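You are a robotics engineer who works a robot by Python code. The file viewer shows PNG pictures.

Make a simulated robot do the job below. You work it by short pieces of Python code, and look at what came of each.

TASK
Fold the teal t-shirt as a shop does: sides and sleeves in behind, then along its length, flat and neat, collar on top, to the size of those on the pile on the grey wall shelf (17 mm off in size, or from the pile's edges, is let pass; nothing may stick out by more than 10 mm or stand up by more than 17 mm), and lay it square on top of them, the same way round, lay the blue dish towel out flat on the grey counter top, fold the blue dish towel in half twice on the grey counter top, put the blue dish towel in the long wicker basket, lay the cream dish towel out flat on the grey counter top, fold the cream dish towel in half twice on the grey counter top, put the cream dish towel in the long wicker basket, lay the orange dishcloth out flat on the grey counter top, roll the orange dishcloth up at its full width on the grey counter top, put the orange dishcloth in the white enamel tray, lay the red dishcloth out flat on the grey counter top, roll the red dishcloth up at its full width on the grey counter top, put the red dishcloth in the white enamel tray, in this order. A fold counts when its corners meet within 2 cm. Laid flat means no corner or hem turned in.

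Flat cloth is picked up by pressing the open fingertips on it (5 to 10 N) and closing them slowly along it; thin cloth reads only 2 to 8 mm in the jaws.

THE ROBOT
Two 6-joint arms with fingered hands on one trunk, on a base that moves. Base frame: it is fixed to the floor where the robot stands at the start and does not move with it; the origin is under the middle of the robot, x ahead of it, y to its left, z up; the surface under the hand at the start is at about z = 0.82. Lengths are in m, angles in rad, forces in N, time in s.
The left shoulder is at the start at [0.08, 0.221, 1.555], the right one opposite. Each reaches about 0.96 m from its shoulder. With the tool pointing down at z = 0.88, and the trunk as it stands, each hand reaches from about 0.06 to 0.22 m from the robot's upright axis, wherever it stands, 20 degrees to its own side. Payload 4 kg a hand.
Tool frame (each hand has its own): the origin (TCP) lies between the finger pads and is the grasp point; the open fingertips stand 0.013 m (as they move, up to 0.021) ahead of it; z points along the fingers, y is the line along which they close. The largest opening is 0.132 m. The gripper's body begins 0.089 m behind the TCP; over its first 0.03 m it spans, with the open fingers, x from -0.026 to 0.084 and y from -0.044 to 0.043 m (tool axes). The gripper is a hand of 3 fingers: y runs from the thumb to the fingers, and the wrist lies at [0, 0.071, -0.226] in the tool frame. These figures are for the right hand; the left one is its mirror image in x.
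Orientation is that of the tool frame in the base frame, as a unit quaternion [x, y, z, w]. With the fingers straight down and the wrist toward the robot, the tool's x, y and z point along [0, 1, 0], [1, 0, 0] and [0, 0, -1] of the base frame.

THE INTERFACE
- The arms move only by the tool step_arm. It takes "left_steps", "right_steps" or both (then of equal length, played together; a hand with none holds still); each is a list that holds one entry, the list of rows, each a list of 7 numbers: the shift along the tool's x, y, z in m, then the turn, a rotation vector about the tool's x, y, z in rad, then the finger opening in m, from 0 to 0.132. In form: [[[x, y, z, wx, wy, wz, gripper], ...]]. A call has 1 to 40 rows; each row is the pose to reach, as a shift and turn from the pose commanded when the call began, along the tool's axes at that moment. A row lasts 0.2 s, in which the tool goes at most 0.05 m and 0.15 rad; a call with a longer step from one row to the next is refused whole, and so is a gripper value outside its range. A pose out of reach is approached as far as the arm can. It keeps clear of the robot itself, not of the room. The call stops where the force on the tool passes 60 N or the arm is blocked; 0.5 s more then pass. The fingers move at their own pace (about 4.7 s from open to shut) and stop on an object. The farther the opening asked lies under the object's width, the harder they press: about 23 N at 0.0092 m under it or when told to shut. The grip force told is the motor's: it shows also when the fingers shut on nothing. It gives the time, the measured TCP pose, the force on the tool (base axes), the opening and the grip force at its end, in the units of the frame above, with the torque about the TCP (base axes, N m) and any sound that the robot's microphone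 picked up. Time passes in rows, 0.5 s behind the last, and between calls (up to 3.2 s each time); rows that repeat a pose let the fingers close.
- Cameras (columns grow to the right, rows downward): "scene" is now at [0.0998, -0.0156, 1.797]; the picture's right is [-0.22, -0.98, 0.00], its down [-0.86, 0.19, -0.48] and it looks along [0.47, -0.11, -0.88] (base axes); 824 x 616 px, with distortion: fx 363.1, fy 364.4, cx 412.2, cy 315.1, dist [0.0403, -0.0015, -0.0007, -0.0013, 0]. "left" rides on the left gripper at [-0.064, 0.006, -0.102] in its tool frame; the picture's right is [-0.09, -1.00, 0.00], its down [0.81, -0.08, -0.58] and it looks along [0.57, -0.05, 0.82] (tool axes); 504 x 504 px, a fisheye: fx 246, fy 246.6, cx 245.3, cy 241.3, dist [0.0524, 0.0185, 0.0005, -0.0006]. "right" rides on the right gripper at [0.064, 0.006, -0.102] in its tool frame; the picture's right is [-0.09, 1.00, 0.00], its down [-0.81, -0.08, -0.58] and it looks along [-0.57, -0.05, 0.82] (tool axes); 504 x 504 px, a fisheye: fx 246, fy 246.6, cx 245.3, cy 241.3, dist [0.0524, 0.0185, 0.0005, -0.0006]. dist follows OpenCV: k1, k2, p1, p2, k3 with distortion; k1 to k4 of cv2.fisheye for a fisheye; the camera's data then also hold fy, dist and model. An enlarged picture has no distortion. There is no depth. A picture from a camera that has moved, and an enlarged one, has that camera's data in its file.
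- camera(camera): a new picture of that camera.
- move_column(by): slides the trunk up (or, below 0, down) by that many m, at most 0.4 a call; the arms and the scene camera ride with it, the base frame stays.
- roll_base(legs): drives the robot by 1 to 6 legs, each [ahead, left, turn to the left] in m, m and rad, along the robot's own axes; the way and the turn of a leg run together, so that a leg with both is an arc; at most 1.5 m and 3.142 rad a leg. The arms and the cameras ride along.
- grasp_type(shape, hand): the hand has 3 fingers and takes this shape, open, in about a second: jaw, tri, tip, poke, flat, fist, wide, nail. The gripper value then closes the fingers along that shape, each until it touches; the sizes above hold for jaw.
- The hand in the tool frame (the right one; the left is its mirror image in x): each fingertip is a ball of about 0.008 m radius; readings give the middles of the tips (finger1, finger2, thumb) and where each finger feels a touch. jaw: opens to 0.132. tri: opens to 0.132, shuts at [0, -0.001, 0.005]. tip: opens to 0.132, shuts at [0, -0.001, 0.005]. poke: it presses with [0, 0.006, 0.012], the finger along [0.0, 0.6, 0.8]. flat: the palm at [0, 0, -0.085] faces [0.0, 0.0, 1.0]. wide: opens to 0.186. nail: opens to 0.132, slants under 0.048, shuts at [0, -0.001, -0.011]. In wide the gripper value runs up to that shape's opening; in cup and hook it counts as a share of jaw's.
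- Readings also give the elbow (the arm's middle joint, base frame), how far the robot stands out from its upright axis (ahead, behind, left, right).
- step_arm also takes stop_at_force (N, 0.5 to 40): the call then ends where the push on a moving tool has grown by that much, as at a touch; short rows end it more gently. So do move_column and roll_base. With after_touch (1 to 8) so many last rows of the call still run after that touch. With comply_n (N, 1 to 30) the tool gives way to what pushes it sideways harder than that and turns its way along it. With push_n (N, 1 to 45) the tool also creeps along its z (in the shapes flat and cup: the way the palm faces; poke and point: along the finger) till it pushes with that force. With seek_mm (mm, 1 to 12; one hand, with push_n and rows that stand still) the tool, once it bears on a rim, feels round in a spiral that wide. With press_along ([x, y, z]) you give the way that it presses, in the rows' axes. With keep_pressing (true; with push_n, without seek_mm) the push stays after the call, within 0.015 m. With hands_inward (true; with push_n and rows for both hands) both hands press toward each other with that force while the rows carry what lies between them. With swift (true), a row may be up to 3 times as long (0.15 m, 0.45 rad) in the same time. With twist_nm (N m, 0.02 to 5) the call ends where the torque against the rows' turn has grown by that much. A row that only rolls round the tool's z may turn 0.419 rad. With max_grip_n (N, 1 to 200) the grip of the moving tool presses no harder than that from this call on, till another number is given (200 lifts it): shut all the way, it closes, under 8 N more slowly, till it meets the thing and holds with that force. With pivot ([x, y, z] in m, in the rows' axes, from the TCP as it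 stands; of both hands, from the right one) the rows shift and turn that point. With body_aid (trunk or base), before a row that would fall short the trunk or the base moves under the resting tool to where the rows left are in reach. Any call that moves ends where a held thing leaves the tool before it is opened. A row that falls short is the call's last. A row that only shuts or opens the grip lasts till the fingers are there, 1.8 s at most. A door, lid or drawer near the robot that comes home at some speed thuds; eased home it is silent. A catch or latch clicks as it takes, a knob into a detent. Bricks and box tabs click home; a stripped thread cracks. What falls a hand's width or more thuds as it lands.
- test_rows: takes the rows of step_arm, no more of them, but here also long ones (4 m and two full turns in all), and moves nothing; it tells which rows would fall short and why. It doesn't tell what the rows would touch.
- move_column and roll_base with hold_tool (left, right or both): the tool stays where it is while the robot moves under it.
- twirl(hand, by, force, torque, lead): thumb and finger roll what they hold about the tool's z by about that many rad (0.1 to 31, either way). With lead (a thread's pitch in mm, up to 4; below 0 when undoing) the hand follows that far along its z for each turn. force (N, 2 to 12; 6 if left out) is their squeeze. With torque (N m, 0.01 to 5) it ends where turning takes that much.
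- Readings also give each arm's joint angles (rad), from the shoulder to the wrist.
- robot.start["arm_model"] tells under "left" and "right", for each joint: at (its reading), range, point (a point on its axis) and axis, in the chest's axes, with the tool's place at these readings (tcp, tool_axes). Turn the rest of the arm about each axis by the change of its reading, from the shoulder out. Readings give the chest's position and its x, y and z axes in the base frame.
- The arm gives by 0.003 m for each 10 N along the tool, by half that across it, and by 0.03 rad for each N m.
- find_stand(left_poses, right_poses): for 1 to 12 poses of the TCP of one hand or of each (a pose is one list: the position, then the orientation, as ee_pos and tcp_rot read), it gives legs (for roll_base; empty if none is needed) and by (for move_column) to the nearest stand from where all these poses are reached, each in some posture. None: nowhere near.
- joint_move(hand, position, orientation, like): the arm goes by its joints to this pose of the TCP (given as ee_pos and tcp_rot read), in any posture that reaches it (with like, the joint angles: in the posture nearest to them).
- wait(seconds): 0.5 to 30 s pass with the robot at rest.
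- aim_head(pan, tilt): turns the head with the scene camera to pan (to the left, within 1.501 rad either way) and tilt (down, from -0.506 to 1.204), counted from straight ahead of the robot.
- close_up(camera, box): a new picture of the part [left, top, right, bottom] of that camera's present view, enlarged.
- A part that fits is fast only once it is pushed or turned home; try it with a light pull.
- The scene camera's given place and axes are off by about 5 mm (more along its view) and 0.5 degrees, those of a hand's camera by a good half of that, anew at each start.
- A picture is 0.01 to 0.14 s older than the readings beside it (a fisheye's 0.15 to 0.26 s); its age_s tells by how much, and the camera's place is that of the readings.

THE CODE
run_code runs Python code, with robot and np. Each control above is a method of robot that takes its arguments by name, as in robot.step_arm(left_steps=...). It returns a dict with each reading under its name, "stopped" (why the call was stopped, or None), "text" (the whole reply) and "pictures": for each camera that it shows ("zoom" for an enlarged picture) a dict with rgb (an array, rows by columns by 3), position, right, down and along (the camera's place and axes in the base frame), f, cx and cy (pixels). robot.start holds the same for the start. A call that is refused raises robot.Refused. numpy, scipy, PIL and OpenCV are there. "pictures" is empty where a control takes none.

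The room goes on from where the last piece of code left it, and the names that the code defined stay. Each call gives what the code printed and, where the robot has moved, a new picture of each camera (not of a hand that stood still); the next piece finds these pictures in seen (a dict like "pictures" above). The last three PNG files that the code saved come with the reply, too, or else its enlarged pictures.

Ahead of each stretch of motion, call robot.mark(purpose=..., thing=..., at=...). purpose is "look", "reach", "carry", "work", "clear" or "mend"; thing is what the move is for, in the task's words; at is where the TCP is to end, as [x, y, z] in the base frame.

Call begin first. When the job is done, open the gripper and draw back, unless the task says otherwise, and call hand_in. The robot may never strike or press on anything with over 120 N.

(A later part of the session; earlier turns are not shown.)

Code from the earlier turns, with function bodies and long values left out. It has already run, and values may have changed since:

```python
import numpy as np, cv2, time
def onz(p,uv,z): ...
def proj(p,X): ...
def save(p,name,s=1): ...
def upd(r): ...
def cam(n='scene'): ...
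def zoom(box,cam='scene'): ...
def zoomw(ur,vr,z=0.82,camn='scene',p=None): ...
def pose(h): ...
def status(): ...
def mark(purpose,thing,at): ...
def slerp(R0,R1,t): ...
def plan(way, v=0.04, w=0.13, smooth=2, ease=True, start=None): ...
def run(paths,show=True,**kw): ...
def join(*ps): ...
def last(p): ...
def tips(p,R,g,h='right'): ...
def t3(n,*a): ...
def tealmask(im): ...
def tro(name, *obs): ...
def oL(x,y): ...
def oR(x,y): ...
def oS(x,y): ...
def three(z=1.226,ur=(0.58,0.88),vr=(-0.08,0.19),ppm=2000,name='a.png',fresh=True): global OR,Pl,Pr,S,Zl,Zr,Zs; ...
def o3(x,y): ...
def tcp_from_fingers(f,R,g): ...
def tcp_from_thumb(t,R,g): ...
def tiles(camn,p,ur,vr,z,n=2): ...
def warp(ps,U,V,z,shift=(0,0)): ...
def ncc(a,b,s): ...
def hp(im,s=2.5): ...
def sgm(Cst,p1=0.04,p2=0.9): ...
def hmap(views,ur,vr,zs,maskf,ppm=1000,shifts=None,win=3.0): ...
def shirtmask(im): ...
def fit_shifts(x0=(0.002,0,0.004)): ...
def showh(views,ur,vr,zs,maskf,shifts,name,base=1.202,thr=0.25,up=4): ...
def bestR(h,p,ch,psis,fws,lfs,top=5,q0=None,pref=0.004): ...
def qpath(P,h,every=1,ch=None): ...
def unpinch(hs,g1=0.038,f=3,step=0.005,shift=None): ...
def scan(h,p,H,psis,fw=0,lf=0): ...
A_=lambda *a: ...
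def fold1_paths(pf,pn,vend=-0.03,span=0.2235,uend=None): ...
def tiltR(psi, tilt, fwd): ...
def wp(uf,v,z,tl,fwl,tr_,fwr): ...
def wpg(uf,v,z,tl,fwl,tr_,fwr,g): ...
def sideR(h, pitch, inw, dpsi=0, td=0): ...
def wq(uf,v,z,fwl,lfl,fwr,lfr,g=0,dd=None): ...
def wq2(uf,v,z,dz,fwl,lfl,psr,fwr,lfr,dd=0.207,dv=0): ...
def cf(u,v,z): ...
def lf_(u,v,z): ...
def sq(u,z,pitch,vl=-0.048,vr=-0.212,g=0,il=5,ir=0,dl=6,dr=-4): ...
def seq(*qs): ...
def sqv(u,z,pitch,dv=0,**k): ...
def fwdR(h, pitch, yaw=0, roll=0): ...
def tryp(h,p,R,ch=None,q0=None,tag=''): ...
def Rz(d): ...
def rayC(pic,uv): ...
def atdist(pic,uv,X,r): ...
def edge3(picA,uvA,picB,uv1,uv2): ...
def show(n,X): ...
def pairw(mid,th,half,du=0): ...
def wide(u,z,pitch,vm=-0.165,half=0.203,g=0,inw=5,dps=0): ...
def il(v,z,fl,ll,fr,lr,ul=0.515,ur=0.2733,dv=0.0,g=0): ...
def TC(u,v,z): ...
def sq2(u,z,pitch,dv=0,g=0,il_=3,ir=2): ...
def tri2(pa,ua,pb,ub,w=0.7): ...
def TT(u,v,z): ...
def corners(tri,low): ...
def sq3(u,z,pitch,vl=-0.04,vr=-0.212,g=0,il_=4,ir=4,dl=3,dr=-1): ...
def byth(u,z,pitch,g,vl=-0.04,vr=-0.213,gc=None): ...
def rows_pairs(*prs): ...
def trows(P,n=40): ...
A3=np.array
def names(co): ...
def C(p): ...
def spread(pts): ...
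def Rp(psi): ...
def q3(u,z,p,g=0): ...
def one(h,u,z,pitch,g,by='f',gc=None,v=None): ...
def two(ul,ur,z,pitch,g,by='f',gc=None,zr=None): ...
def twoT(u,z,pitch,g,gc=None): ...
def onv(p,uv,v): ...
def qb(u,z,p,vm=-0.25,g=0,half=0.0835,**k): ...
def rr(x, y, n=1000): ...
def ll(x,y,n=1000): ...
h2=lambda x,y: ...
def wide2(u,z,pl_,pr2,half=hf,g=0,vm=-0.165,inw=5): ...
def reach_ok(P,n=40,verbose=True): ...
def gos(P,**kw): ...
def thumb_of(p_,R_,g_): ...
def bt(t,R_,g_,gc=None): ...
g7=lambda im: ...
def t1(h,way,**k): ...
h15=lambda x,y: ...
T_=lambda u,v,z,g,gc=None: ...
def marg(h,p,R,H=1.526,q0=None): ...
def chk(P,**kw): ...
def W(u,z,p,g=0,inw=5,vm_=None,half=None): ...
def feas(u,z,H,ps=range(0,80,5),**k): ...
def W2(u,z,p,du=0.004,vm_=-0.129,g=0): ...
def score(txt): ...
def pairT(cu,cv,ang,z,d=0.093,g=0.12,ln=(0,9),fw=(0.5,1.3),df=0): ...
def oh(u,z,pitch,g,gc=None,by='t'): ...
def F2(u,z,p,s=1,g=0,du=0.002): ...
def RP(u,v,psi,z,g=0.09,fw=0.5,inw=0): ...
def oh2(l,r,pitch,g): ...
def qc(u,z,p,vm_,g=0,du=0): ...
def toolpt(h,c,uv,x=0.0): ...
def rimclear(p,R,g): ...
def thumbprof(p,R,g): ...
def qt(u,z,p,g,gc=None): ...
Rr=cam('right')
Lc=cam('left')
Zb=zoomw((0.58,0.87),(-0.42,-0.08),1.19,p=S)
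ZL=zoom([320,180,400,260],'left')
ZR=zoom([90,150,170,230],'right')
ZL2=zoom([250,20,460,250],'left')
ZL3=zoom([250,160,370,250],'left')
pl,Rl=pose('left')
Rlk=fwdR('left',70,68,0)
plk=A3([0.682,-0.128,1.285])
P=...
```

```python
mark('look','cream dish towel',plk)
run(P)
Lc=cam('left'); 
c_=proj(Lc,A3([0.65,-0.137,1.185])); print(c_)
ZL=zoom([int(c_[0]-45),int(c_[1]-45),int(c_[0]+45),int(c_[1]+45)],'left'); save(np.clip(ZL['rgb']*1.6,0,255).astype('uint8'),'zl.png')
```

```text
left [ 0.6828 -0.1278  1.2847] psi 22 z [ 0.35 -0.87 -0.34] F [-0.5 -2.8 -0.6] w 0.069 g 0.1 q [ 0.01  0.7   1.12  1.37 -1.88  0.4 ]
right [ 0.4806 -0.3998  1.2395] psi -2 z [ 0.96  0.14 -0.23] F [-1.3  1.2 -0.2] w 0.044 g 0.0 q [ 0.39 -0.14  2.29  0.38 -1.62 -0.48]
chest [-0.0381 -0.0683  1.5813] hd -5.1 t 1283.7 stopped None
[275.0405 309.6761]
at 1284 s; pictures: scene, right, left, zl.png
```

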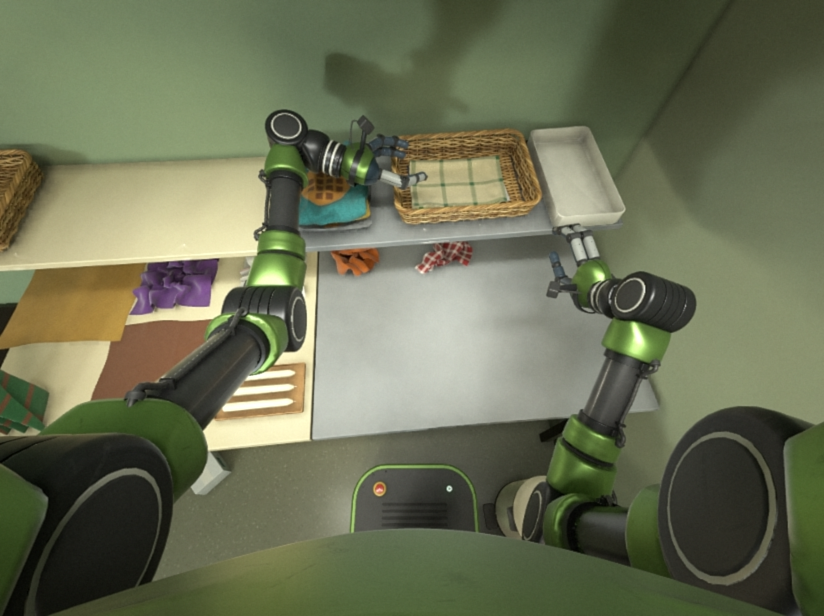

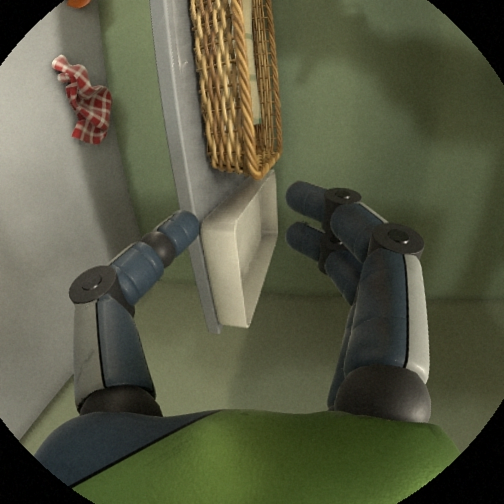

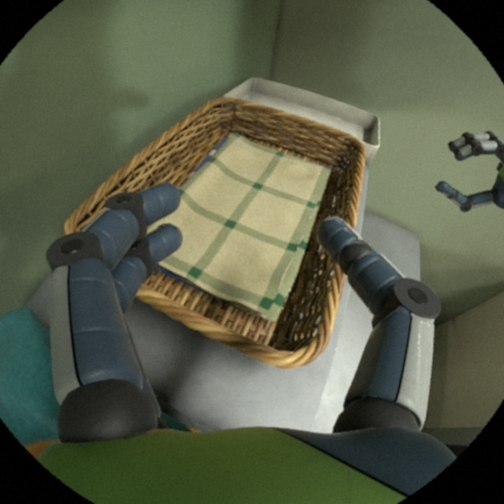

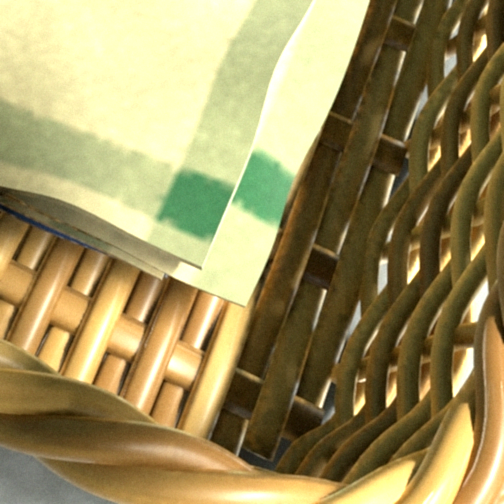

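```python
ZL=zoom([228,280,288,340],'left'); save(ZL['rgb'],'zl.png',2)
ZL4=zoom([140,215,300,335],'left'); save(ZL4['rgb'],'zl4.png',2)
```

```text
at 1284 s; pictures: zl.png, zl4.png
```

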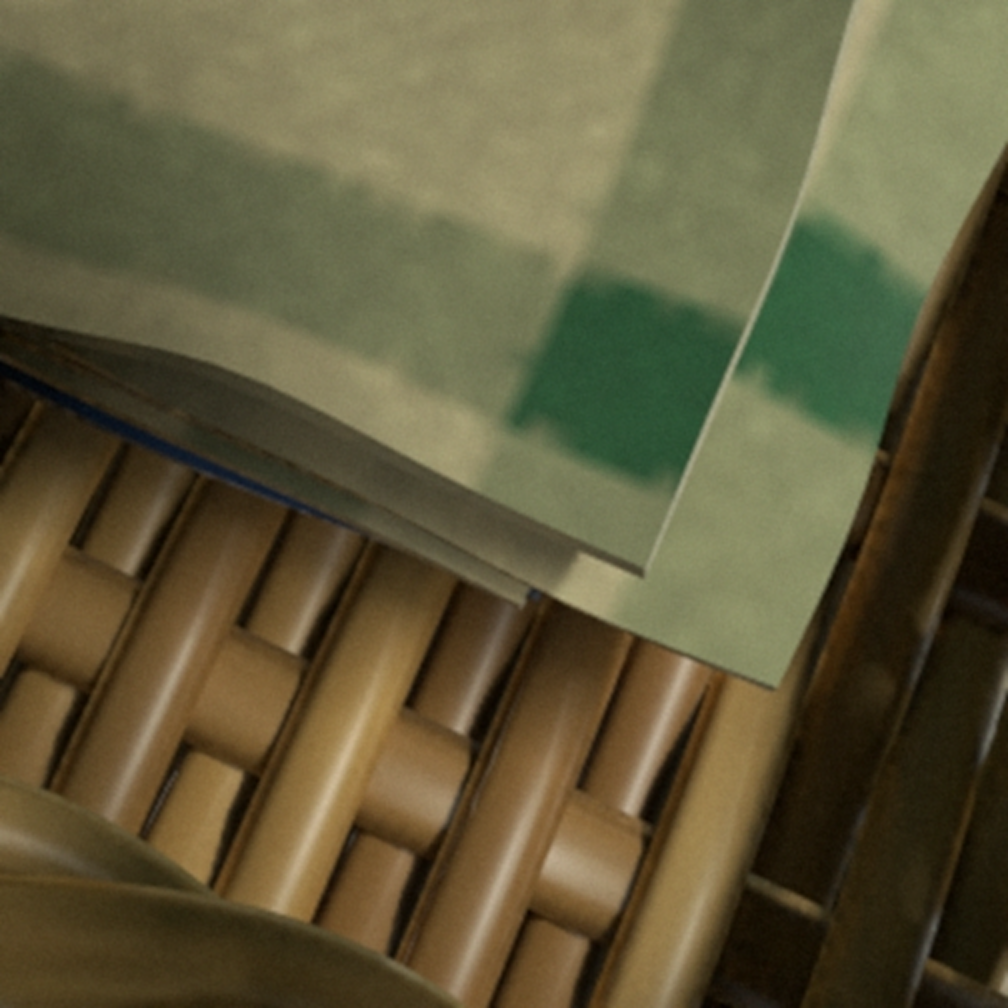

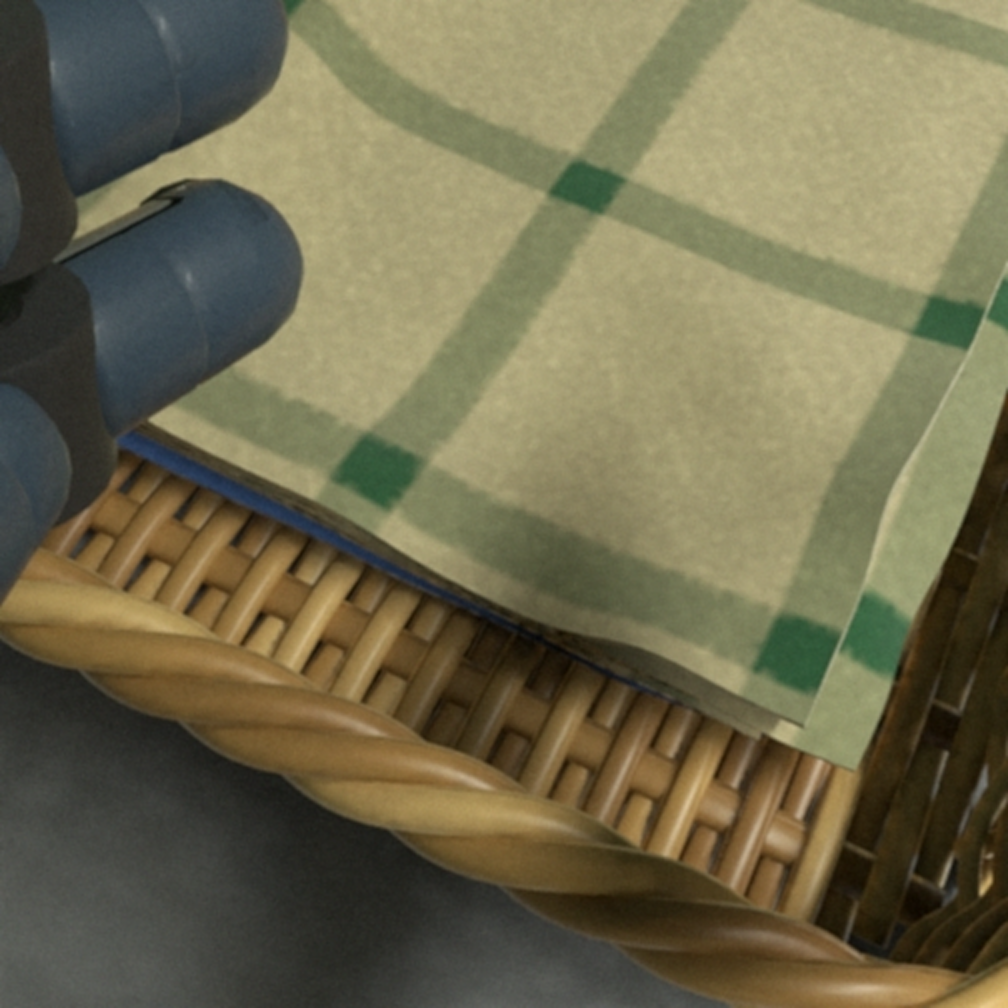

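```python
a=onz(ZL4,h2(378,470),1.187); b=onz(ZL4,h2(588,187),1.187); c_=onz(ZL4,h2(802,653),1.19); print(a,b,c_,np.linalg.norm(a-b),np.linalg.norm(a-c_))
print(tri2(ZL4,h2(378,470),ZL3,(206,219)), tri2(ZL4,h2(803,722),ZL3,(389,396)), tri2(ZL4,h2(853,768),ZL3,(450,414)))
for z in (1.186,1.19):
    spread({'p1':onz(ZL,h2(643,575),z+0.004),'p2':onz(ZL,h2(778,688),z+0.002),'p3':onz(ZL,h2(524,603),z)})
```

```text
[ 0.7258 -0.1374  1.187 ] [ 0.7215 -0.2005  1.187 ] [ 0.6583 -0.1373  1.19  ] 0.06321119601989265 0.06755164004756394
(array([ 0.7275, -0.1396,  1.1812]), np.float64(0.000668725606595558)) (array([ 0.6544, -0.1293,  1.1869]), np.float64(0.000996926144676779)) (array([ 0.6453, -0.1293,  1.1786]), np.float64(0.0011041693565944067))
p1 [ 0.6543 -0.1277  1.19  ]
p2 [ 0.6459 -0.126   1.188 ]
p3 [ 0.6593 -0.1251  1.186 ]
[('p1-p2', np.float64(8.6), np.float64(8.8)), ('p1-p3', np.float64(5.6), np.float64(6.9)), ('p2-p3', np.float64(13.4), np.float64(13.6))]
p1 [ 0.6545 -0.1262  1.194 ]
p2 [ 0.6462 -0.1245  1.192 ]
p3 [ 0.6594 -0.1237  1.19  ]
[('p1-p2', np.float64(8.4), np.float64(8.6)), ('p1-p3', np.float64(5.5), np.float64(6.8)), ('p2-p3', np.float64(13.2), np.float64(13.3))]
at 1284 s; pictures: none, as the robot has not moved
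```

```python
pl,Rl=pose('left')
Re=sideR('left',72,6)
P=plan({'left':[(A3([0.61,-0.085,1.315]),slerp(Rl,Re,0.3),0.065),(A3([0.52,-0.01,1.30]),slerp(Rl,Re,0.7),0.055),(A3([0.49,0.04,1.235]),Re,0.05)]},v=0.026,w=0.12)
mark('reach','orange dishcloth',A3([0.78,0.04,0.86]))
if gos(P):
    upd(robot.move_column(by=-0.25)); status()
S=cam(); Z=zoomw((0.68,0.9),(-0.08,0.18),0.84,p=S); save(Z['rgb'],'z.png')
Z2=zoomw((0.68,0.9),(-0.38,-0.11),0.84,p=S); save(Z2['rgb'],'z2.png')
```

```text
chk left n 15 err 0.0299 [5, 6, 7, 8, 9] jmargin 0.00 dq 0.19 clear 0.040 fknuckle/basket@0 q [-0.24 -0.23  2.41 -0.09 -1.62  0.21]
 arms apart 0.273 tknuckle/cam@4
left hand would fall short: row 6, 7, 8, 9, 10 (row 6: joint 5 at its end (1 is at the shoulder); short by 0.008 m and 0.035 rad; another posture of the arm reaches the last pose; with body_aid the robot looks for a place from which the rows are in reach)
left fingertips at the last pose, as now bent (base frame): [[0.476, 0.174
NOT RUN
at 1284 s; pictures: scene, z.png, z2.png
```

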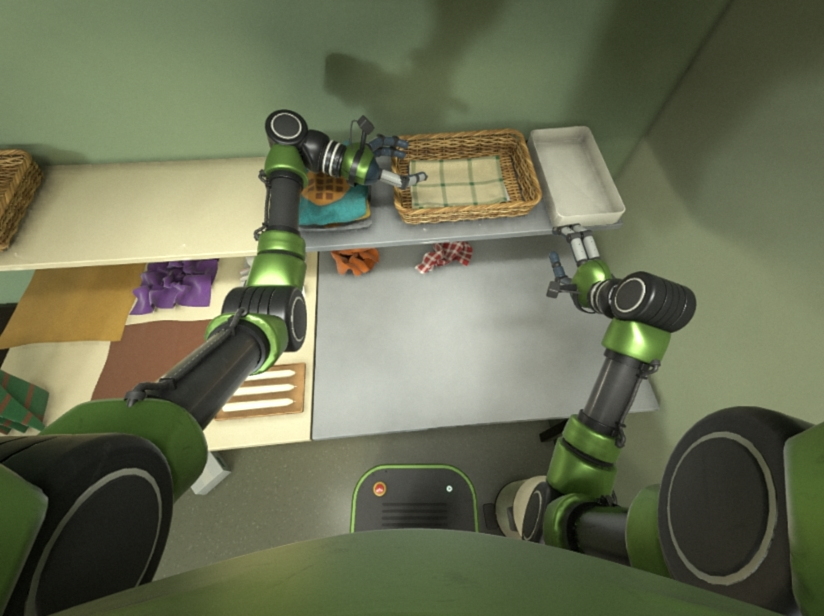

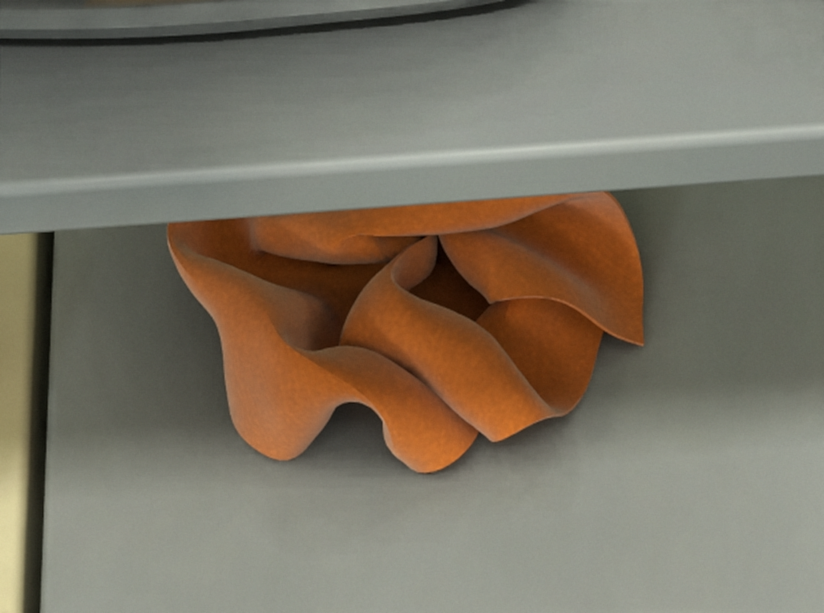

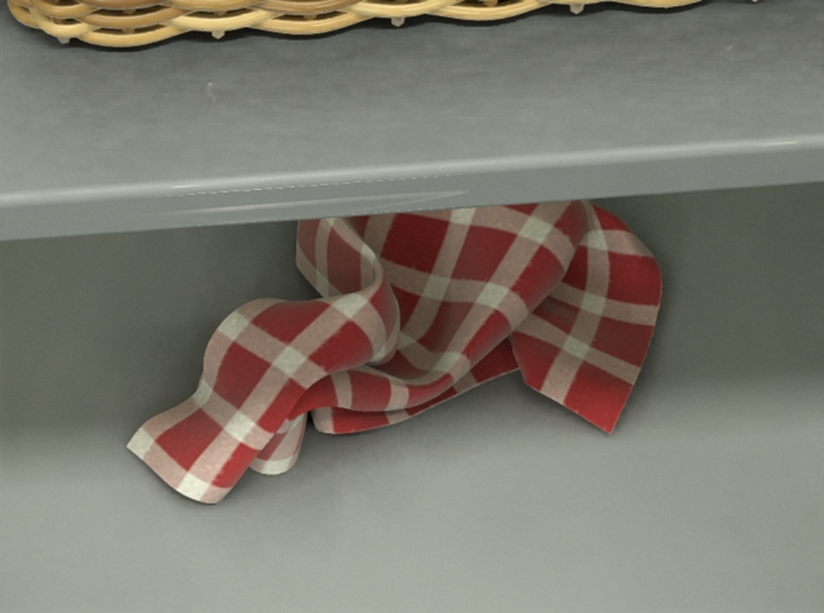

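```python
Zo_hi=Z; Zr_hi=Z2
Re=sideR('left',74,6); Rm=sideR('left',88,6)
P=plan({'left':[(A3([0.62,-0.08,1.305]),slerp(Rl,Rm,0.33),0.065),(A3([0.54,-0.01,1.29]),slerp(Rl,Rm,0.72),0.055),(A3([0.49,0.04,1.235]),Re,0.05)]},v=0.026,w=0.12)
if gos(P):
    upd(robot.move_column(by=-0.25)); status()
    S=cam(); Z=zoomw((0.68,0.9),(-0.08,0.18),0.84,p=S); save(Z['rgb'],'z.png')
    Z2=zoomw((0.68,0.9),(-0.38,-0.11),0.84,p=S); save(Z2['rgb'],'z2.png')
```

```text
chk left n 16 err 0.0000 [] jmargin 0.10 dq 0.17 clear 0.039 fknuckle/basket@0 q [-0.24 -0.25  2.4  -0.11 -1.57  0.21]
 arms apart 0.275 tknuckle/fknuckle@0
left [0.4904 0.0393 1.2348] psi -1 z [ 0.96 -0.11 -0.27] F [-0.3 -0.6  1. ] w 0.0509 g 0.0 q [-0.24 -0.26  2.41 -0.1  -1.56  0.2 ]
right [ 0.4808 -0.3999  1.2394] psi -2 z [ 0.96  0.14 -0.23] F [-1.   0.9 -0.2] w 0.044 g 0.1 q [ 0.39 -0.13  2.29  0.38 -1.62 -0.48]
chest [-0.0405 -0.0681  1.5813] hd -5.1 t 1287.3 stopped None
left [0.4902 0.0398 0.9861] psi -0 z [ 0.96 -0.11 -0.27] F [-0.7 -0.2  0.4] w 0.0509 g 0.2 q [-0.24 -0.26  2.41 -0.1  -1.56  0.2 ]
right [ 0.481  -0.3996  0.991 ] psi -2 z [ 0.96  0.14 -0.23] F [-1.1  1.2 -0.6] w 0.044 g 0.0 q [ 0.39 -0.13  2.29  0.38 -1.62 -0.48]
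chest [-0.0403 -0.0682  1.3317] hd -5.1 t 1290.7 stopped None
at 1291 s; pictures: scene, right, left, z.png, z2.png
```

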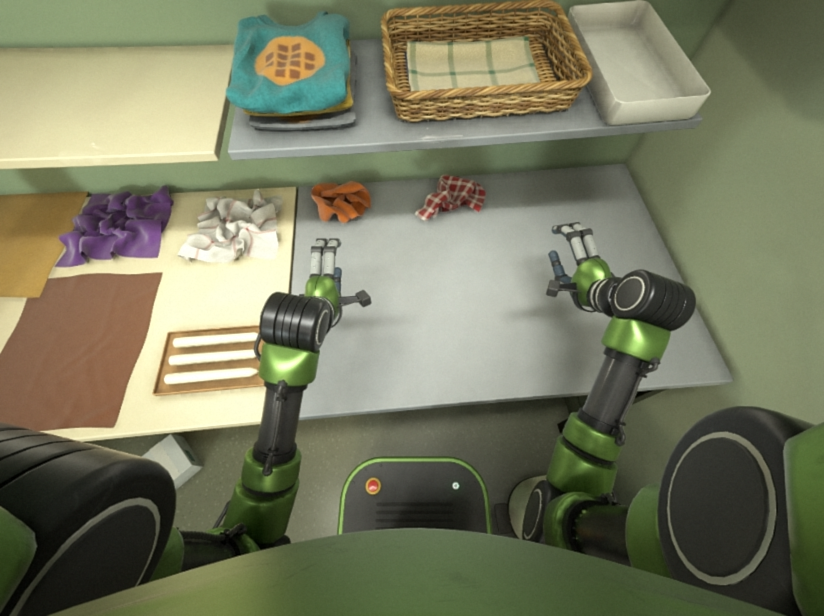

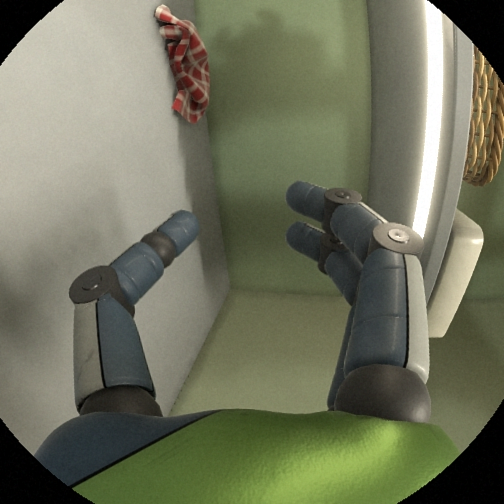

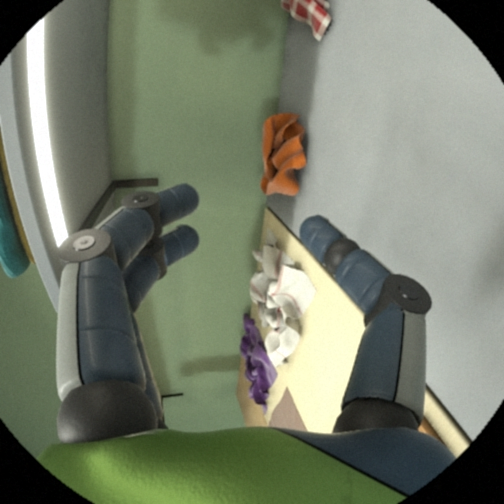

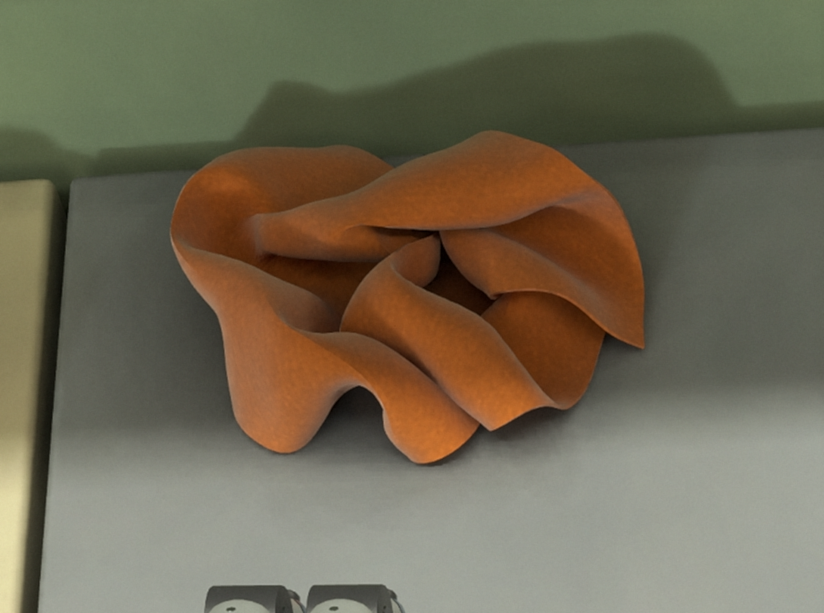

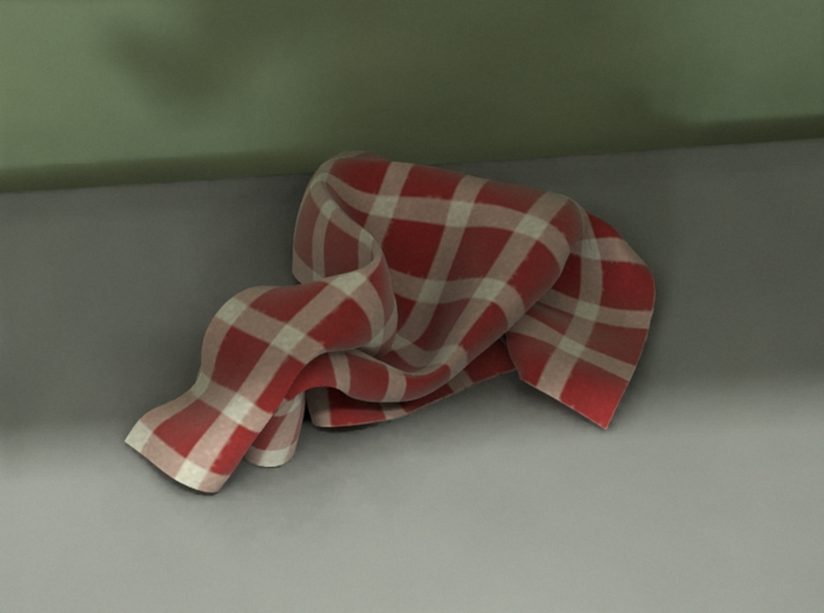

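```python
Lc=cam('left'); ZL=zoom([232,102,336,206],'left')
save(np.ascontiguousarray(np.rot90(np.clip(ZL['rgb']*1.3,0,255).astype('uint8'),-1)),'zl.png',2)
for nm,a,b in [('cornerA',(495,441),(491,430)),('cornerB',(643,346),(643,348)),('tip',(437,237),(438,235)),('k',(490,302),(495,298)),('arch',(352,402),(355,386)),('ridgeL',(303,351),(305,332)),('leftend',(168,232),(171,230)),('e',(555,415),(553,406))]:
    print(nm,tri2(Zo_hi,a,Z,b))
```

```text
cornerA (array([0.73  , 0.0235, 0.8368]), np.float64(0.002179450008864003))
cornerB (array([ 0.7704, -0.0261,  0.8269]), np.float64(0.00122876112505142))
tip (array([0.8014, 0.0384, 0.8532]), np.float64(0.0012543559312826968))
k (array([0.7801, 0.0221, 0.8443]), np.float64(0.0002915901098151595))
arch (array([0.7407, 0.0671, 0.8495]), np.float64(0.0002146118534994256))
ridgeL (array([0.7526, 0.0807, 0.8627]), np.float64(0.00012330581249456836))
leftend (array([0.81  , 0.1267, 0.855 ]), np.float64(0.0013564584075598418))
e (array([0.7388, 0.0035, 0.8363]), np.float64(0.0015508295359481993))
at 1291 s; pictures: zl.png
```

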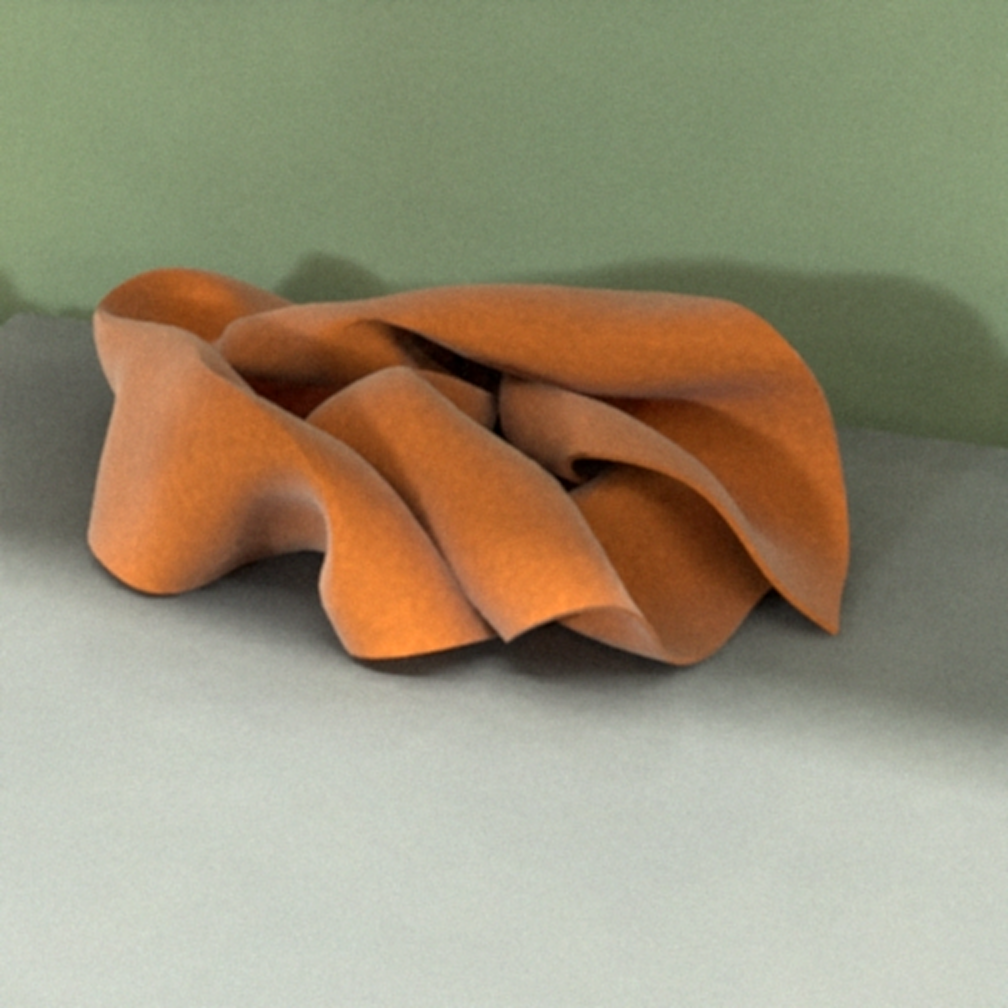

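```python
def rl(X,Y,s=2):
    x,y=(X+0.5)/s-0.5,(Y+0.5)/s-0.5
    return (y,503-x)
def match(pa,uv,pb,poly,conv=lambda *a:a):
    pts=np.array([conv(*q) for q in poly],float); best=None
    for a,b in zip(pts[:-1],pts[1:]):
        for s in np.linspace(0,1,25):
            X,e=tri2(pb,a+(b-a)*s,pa,uv)
            if best is None or e<best[1]: best=(np.round(X,4),round(e,4))
    return best
print('A',tri2(ZL,rl(508,642),Z,(491,430)),'B',tri2(ZL,rl(838,633),Z,(643,348)))
le=[(508,642),(465,590),(425,520),(370,460),(305,420)]
re_=[(640,615),(590,530),(540,465),(470,415),(410,368)]
for uv in [(465,405),(430,375),(385,348),(345,328)]: print('left edge',match(Z,uv,ZL,le,rl))
for uv in [(530,375),(495,330),(450,302),(402,277)]: print('right ridge',match(Z,uv,ZL,re_,rl))
```

```text
A (array([0.7562, 0.0292, 0.808 ]), np.float64(0.00034463829654362096)) B (array([ 0.7922, -0.0255,  0.8036]), np.float64(0.00268623311156438))
left edge (array([0.7667, 0.0373, 0.8096]), np.float64(0.0002))
left edge (array([0.7668, 0.0469, 0.8248]), np.float64(0.0001))
left edge (array([0.7698, 0.0599, 0.8356]), np.float64(0.0))
left edge (array([0.7781, 0.0731, 0.8374]), np.float64(0.0002))
right ridge (array([0.7637, 0.0133, 0.8249]), np.float64(0.0))
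right ridge (array([0.7803, 0.0241, 0.8296]), np.float64(0.0))
right ridge (array([0.7864, 0.038 , 0.8376]), np.float64(0.0001))
right ridge (array([0.7926, 0.0527, 0.8442]), np.float64(0.0001))
at 1291 s; pictures: none, as the robot has not moved
```

```python
print(onz(ZL,rl(838,633),0.824),onz(Z,(643,348),0.824),onz(Zo_hi,(643,346),0.824))
print(onz(ZL,rl(20,316),0.82),onz(Z,(70,182),0.82))
print(onz(ZL,rl(160,594),0.823),onz(Z,(285,452),0.823),onz(Zo_hi,(283,460),0.823))
print(onz(ZL,rl(683,665),0.823),onz(Z,(563,409),0.823),onz(Zo_hi,(560,416),0.823))
print({k:ZL[k] for k in ZL if k!='rgb'}); print(pose('left'))
```

```text
[ 0.7539 -0.025   0.824 ] [ 0.7732 -0.025   0.824 ] [ 0.7725 -0.0263  0.824 ]
[0.8522 0.1646 0.82  ] [0.873 0.174 0.82 ]
[0.7228 0.0876 0.823 ] [0.7391 0.0952 0.823 ] [0.7383 0.094  0.823 ]
[ 0.7342 -0.0018  0.823 ] [0.7494 0.0027 0.823 ] [0.7476 0.0025 0.823 ]
{'position': array([ 0.3882, -0.0132,  1.0212]), 'right': array([-0.2805, -0.0898, -0.9556]), 'down': array([-0.4841,  0.873 ,  0.0599]), 'along': array([ 0.8289,  0.4794, -0.2883]), 'f': 1003.2, 'cx': 70.0, 'cy': 648.2, 'age_s': 0.243}
(array([0.4902, 0.0398, 0.9861]), array([[ 0.1057,  0.2715,  0.9566],
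       [ 0.994 , -0.0024, -0.1092],
       [-0.0274,  0.9624, -0.2701]]))
at 1291 s; pictures: none, as the robot has not moved
```

```python
Rg=fwdR('left',48,-20,0); tg=A3([0.755,0.042,0.85]); pre=tg-Rg[:,2]*0.075
pl,Rl=pose('left')
P=plan({'left':[(A3([0.58,0.03,0.965]),slerp(Rl,Rg,0.5),0.05),(pre,Rg,0.05)]},v=0.022,w=0.11)
PP=join(P,plan({'left':[(tg,Rg,0.05)]},start=last(P)))
print(chk(PP),reach_ok(PP))
```

```text
chk left n 23 err 0.0000 [] jmargin 0.17 dq 0.12 clear 0.028 fknuckle/counter@22 q [-0.09  0.4   1.27  0.42 -0.71  1.6 ]
 arms apart 0.284 cam/cam@3
 True
at 1291 s; pictures: scene
```

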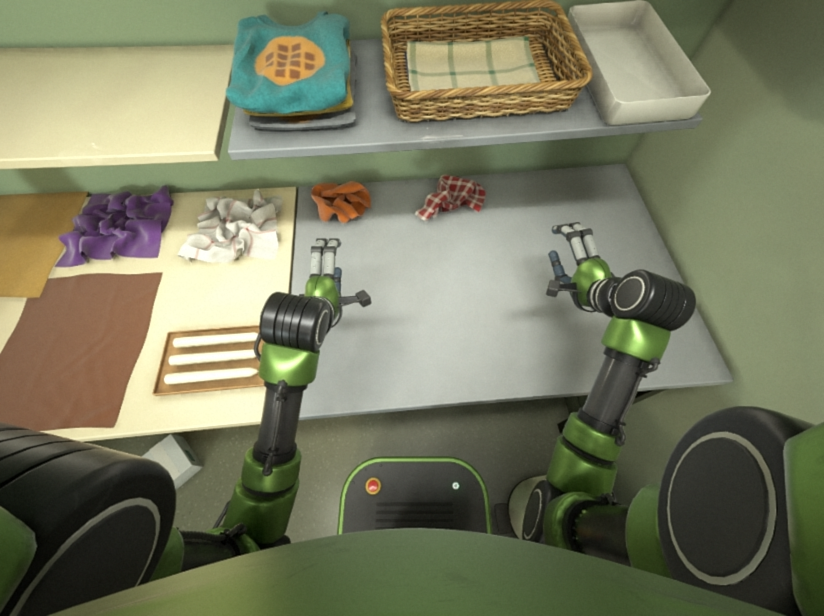

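```python
ZL_far=ZL
mark('reach','orange dishcloth',tg)
run(P)
Lc=cam('left'); ZL=zoom([120,60,400,340],'left'); save(np.clip(ZL['rgb']*1.2,0,255).astype('uint8'),'zl.png',2)
```

```text
left [0.7021 0.0243 0.8985] psi 110 z [ 0.7   0.26 -0.67] F [-0.8 -0.8  0.6] w 0.0509 g 0.1 q [-0.15  0.27  1.61  0.28 -0.89  1.78]
right [ 0.4804 -0.3997  0.9895] psi -2 z [ 0.96  0.14 -0.23] F [-0.9  1.6 -0.3] w 0.044 g 0.1 q [ 0.39 -0.13  2.29  0.38 -1.62 -0.48]
chest [-0.0396 -0.0683  1.3318] hd -5.1 t 1295.1 stopped None
at 1295 s; pictures: scene, left, zl.png
```

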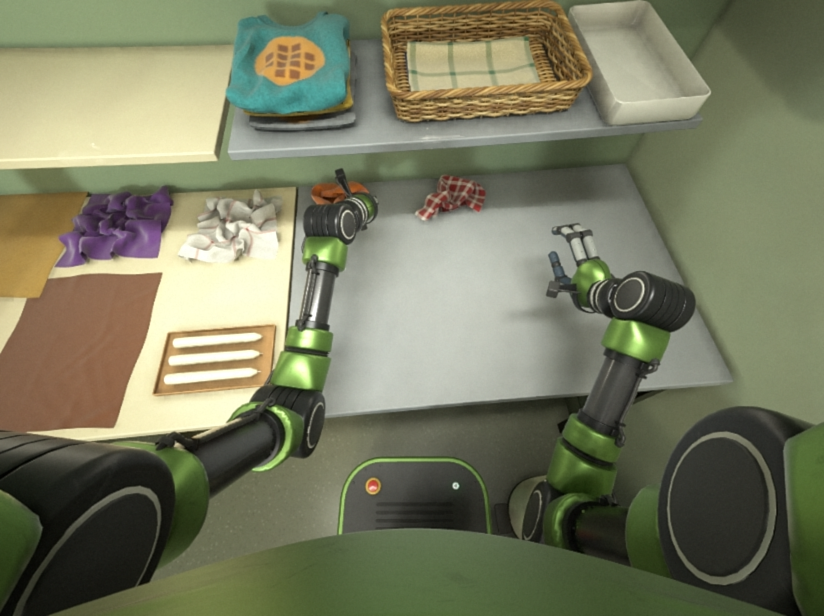

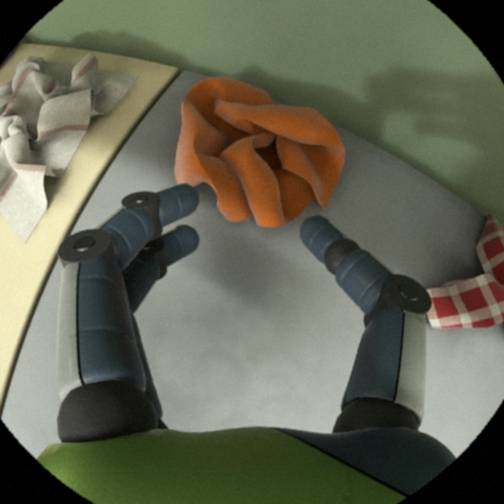

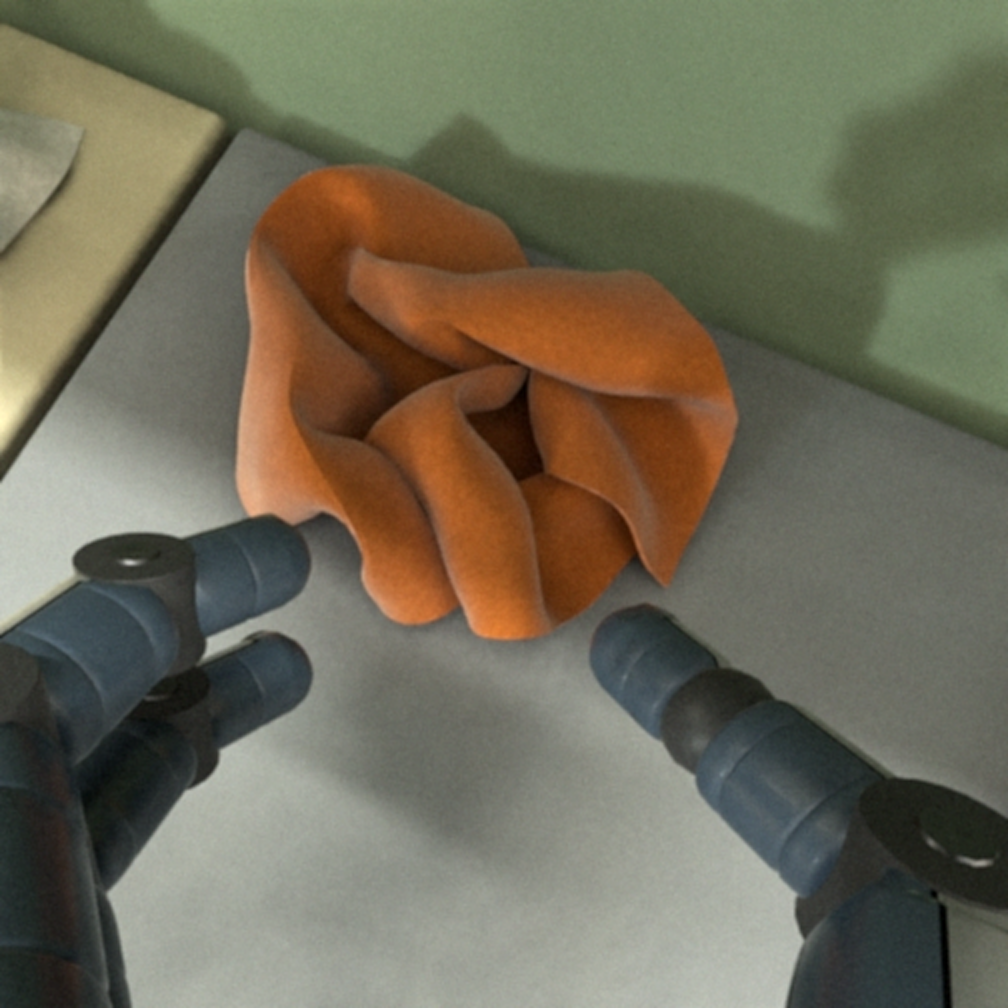

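```python
print('B',tri2(ZL,h2(668,587),ZL_far,rl(838,633)),onz(ZL,h2(668,587),0.824))
print('A',tri2(ZL,h2(472,630),ZL_far,rl(508,642)))
print('kink',tri2(ZL,h2(528,369),ZL_far,rl(498,390)), tri2(ZL,h2(545,474),ZL_far,rl(575,478)))
print('back corner',onz(ZL,h2(240,130),0.82))
for uv in [(452,580),(430,515),(400,470),(368,440)]: print('left edge',match(ZL,h2(*uv),ZL_far,le,rl))
for uv in [(540,590),(530,520),(495,450),(460,405)]: print('right ridge',match(ZL,h2(*uv),ZL_far,re_,rl))
bs=[(838,633),(848,520),(835,420),(800,355),(735,302)]
for uv in [(690,540),(715,475),(737,415),(715,345)]: print('B outer',match(ZL,h2(*uv),ZL_far,bs,rl))
bs=[(838,633),(775,590),(735,520),(690,475),(590,460)]
for uv in [(645,560),(625,520),(595,492),(560,478)]: print('B inner',match(ZL,h2(*uv),ZL_far,bs,rl))
```

```text
B (array([ 0.7744, -0.0295,  0.8144]), np.float64(0.005801259809023679)) [ 0.7699 -0.0289  0.824 ]
A (array([0.732 , 0.0224, 0.8225]), np.float64(0.005837012879879772))
kink (array([0.8118, 0.0386, 0.8359]), np.float64(0.003198444760261535)) (array([0.7837, 0.0204, 0.8317]), np.float64(0.0022557825531504616))
back corner [0.8679 0.1682 0.82  ]
left edge (array([0.7452, 0.0327, 0.8197]), np.float64(0.0001))
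left edge (array([0.757 , 0.0457, 0.8305]), np.float64(0.0002))
left edge (array([0.7619, 0.0579, 0.8392]), np.float64(0.0001))
left edge (array([0.7642, 0.069 , 0.8434]), np.float64(0.0001))
right ridge (array([0.7536, 0.0066, 0.8205]), np.float64(0.0))
right ridge (array([0.7693, 0.0182, 0.829 ]), np.float64(0.0))
right ridge (array([0.7792, 0.0359, 0.8403]), np.float64(0.0003))
right ridge (array([0.7838, 0.0493, 0.8466]), np.float64(0.0002))
B outer (array([ 0.7665, -0.0214,  0.8582]), np.float64(0.0))
B outer (array([ 0.7945, -0.0225,  0.8472]), np.float64(0.0025))
B outer (array([ 0.8265, -0.0239,  0.8339]), np.float64(0.0051))
B outer (array([ 0.8381, -0.0112,  0.8449]), np.float64(0.0))
B inner (array([ 0.7822, -0.0218,  0.8112]), np.float64(0.0001))
B inner (array([ 0.7855, -0.0091,  0.8232]), np.float64(0.0))
B inner (array([0.7816, 0.0043, 0.837 ]), np.float64(0.0003))
B inner (array([0.7812, 0.0154, 0.8372]), np.float64(0.0003))
at 1295 s; pictures: none, as the robot has not moved
```

```python
for uv,z in [((485,520),0.843),((460,470),0.85),((440,425),0.856)]: print(np.round(onz(ZL,h2(*uv),z),4))
tg=A3([0.757,0.038,0.843]); Rg=fwdR('left',46,-26,0)
print(np.round(tips(tg,Rg,0.044),4))
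for X in tips(tg,Rg,0.044): print(np.round(2*np.array(proj(ZL,X))))
```

```text
[0.7563 0.0296 0.843 ]
[0.7633 0.041  0.85  ]
[0.7696 0.0501 0.856 ]
[[0.7396 0.0629 0.8309]
 [0.7546 0.0702 0.8482]
 [0.7732 0.0114 0.8402]]
[352. 540.]
[348. 456.]
[564. 500.]
at 1295 s; pictures: none, as the robot has not moved
```

```python
tg=A3([0.763,0.035,0.846])
P=plan({'left':[(tg-Rg[:,2]*0.03+A3([0,0,0.006]),Rg,0.042),(tg,Rg,0.038)]},v=0.012,w=0.08)
P['left']+=[(tg,Rg,g) for g in (0.03,0.02,0.01,0,0,0,0)]
gos(P)
Lc=cam('left'); ZL=zoom([130,90,370,330],'left'); save(np.clip(ZL['rgb']*1.2,0,255).astype('uint8'),'zl.png')
```

```text
chk left n 16 err 0.0001 [] jmargin 0.98 dq 0.06 clear 0.025 fknuckle/counter@12 q [-0.13  0.46  1.2   0.26 -0.67  1.82]
 arms apart 0.306 upper/upper@3
left [0.7628 0.0346 0.8463] psi 116 z [ 0.65  0.32 -0.69] F [-0.6 -0.6  1. ] w 0.0109 g 9.0 q [-0.13  0.44  1.22  0.25 -0.68  1.82]
right [ 0.4805 -0.3998  0.9895] psi -2 z [ 0.96  0.14 -0.23] F [-1.   1.3 -0.3] w 0.044 g 0.0 q [ 0.39 -0.13  2.29  0.38 -1.62 -0.48]
chest [-0.0392 -0.0684  1.3318] hd -5.1 t 1299.0 stopped None
at 1299 s; pictures: scene, left, zl.png
```

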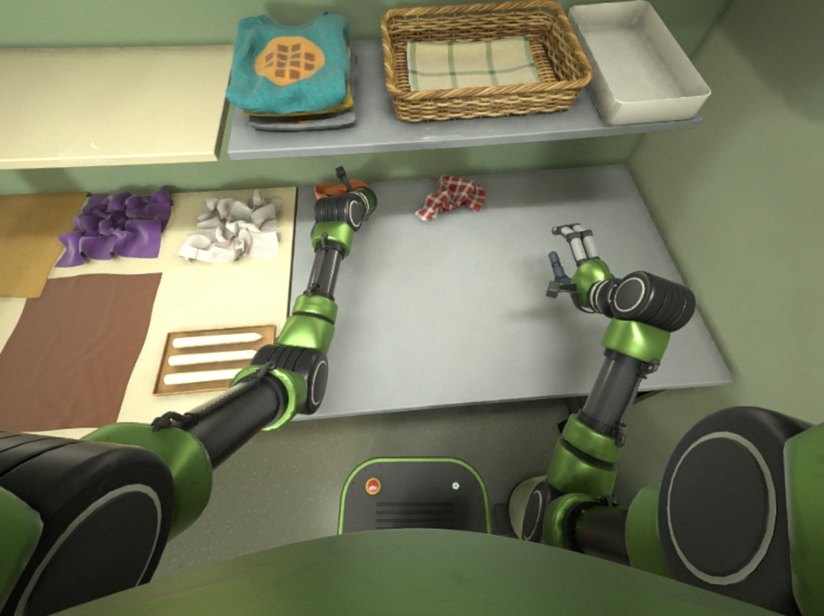

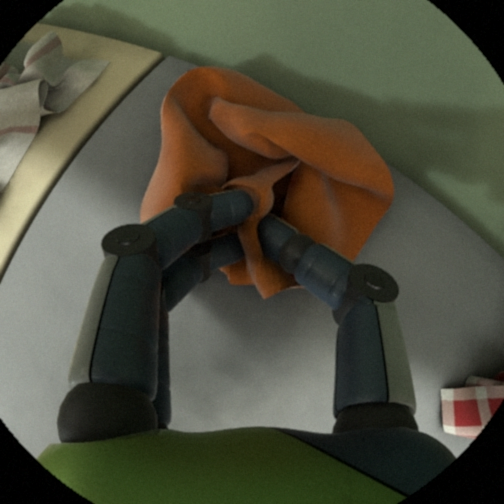

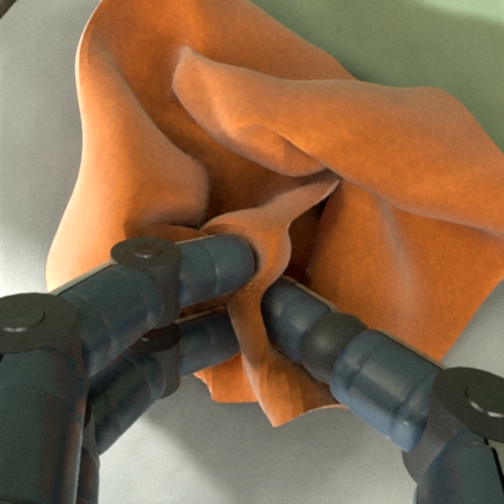

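```python
Rh=fwdR('left',68,35,0)
P=plan({'left':[(tg+A3([-0.015,-0.005,0.04]),Rg,0),(A3([0.68,0.0,0.945]),slerp(Rg,Rh,0.25),0),(A3([0.57,-0.07,0.985]),slerp(Rg,Rh,0.65),0),(A3([0.485,-0.13,1.0]),Rh,0)]},v=0.024,w=0.1)
mark('carry','orange dishcloth',A3([0.485,-0.13,1.21]))
if gos(P):
    upd(robot.move_column(by=0.21)); status()
    S=cam(); Z=zoom([360,190,520,370]); save(Z['rgb'],'z.png')
```

```text
chk left n 18 err 0.0001 [] jmargin 0.38 dq 0.11 clear 0.029 wrist/shelf@4 q [-0.23 -0.12  2.18  1.04 -1.27  0.91]
 arms apart 0.168 tknuckle/cam@17
left [ 0.4854 -0.1296  1.001 ] psi 55 z [ 0.76 -0.53 -0.38] F [-0.2 -1.7 -0.1] w 0.0046 g 8.9 q [-0.22 -0.12  2.19  1.03 -1.27  0.92]
right [ 0.4805 -0.3998  0.9895] psi -2 z [ 0.96  0.14 -0.23] F [-1.   1.3 -0.3] w 0.044 g 0.0 q [ 0.39 -0.13  2.29  0.38 -1.62 -0.48]
chest [-0.0405 -0.0684  1.3318] hd -5.1 t 1303.5 stopped None
left [ 0.4852 -0.1298  1.2097] psi 55 z [ 0.76 -0.53 -0.37] F [-0.6 -2.5 -0.4] w 0.0046 g 8.4 q [-0.22 -0.12  2.19  1.04 -1.27  0.92]
right [ 0.4797 -0.3994  1.1987] psi -2 z [ 0.96  0.14 -0.23] F [-0.6  0.7 -0.7] w 0.044 g 0.0 q [ 0.39 -0.14  2.29  0.38 -1.62 -0.48]
chest [-0.0405 -0.0684  1.5412] hd -5.1 t 1306.6 stopped None
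at 1307 s; pictures: scene, right, left, z.png
```

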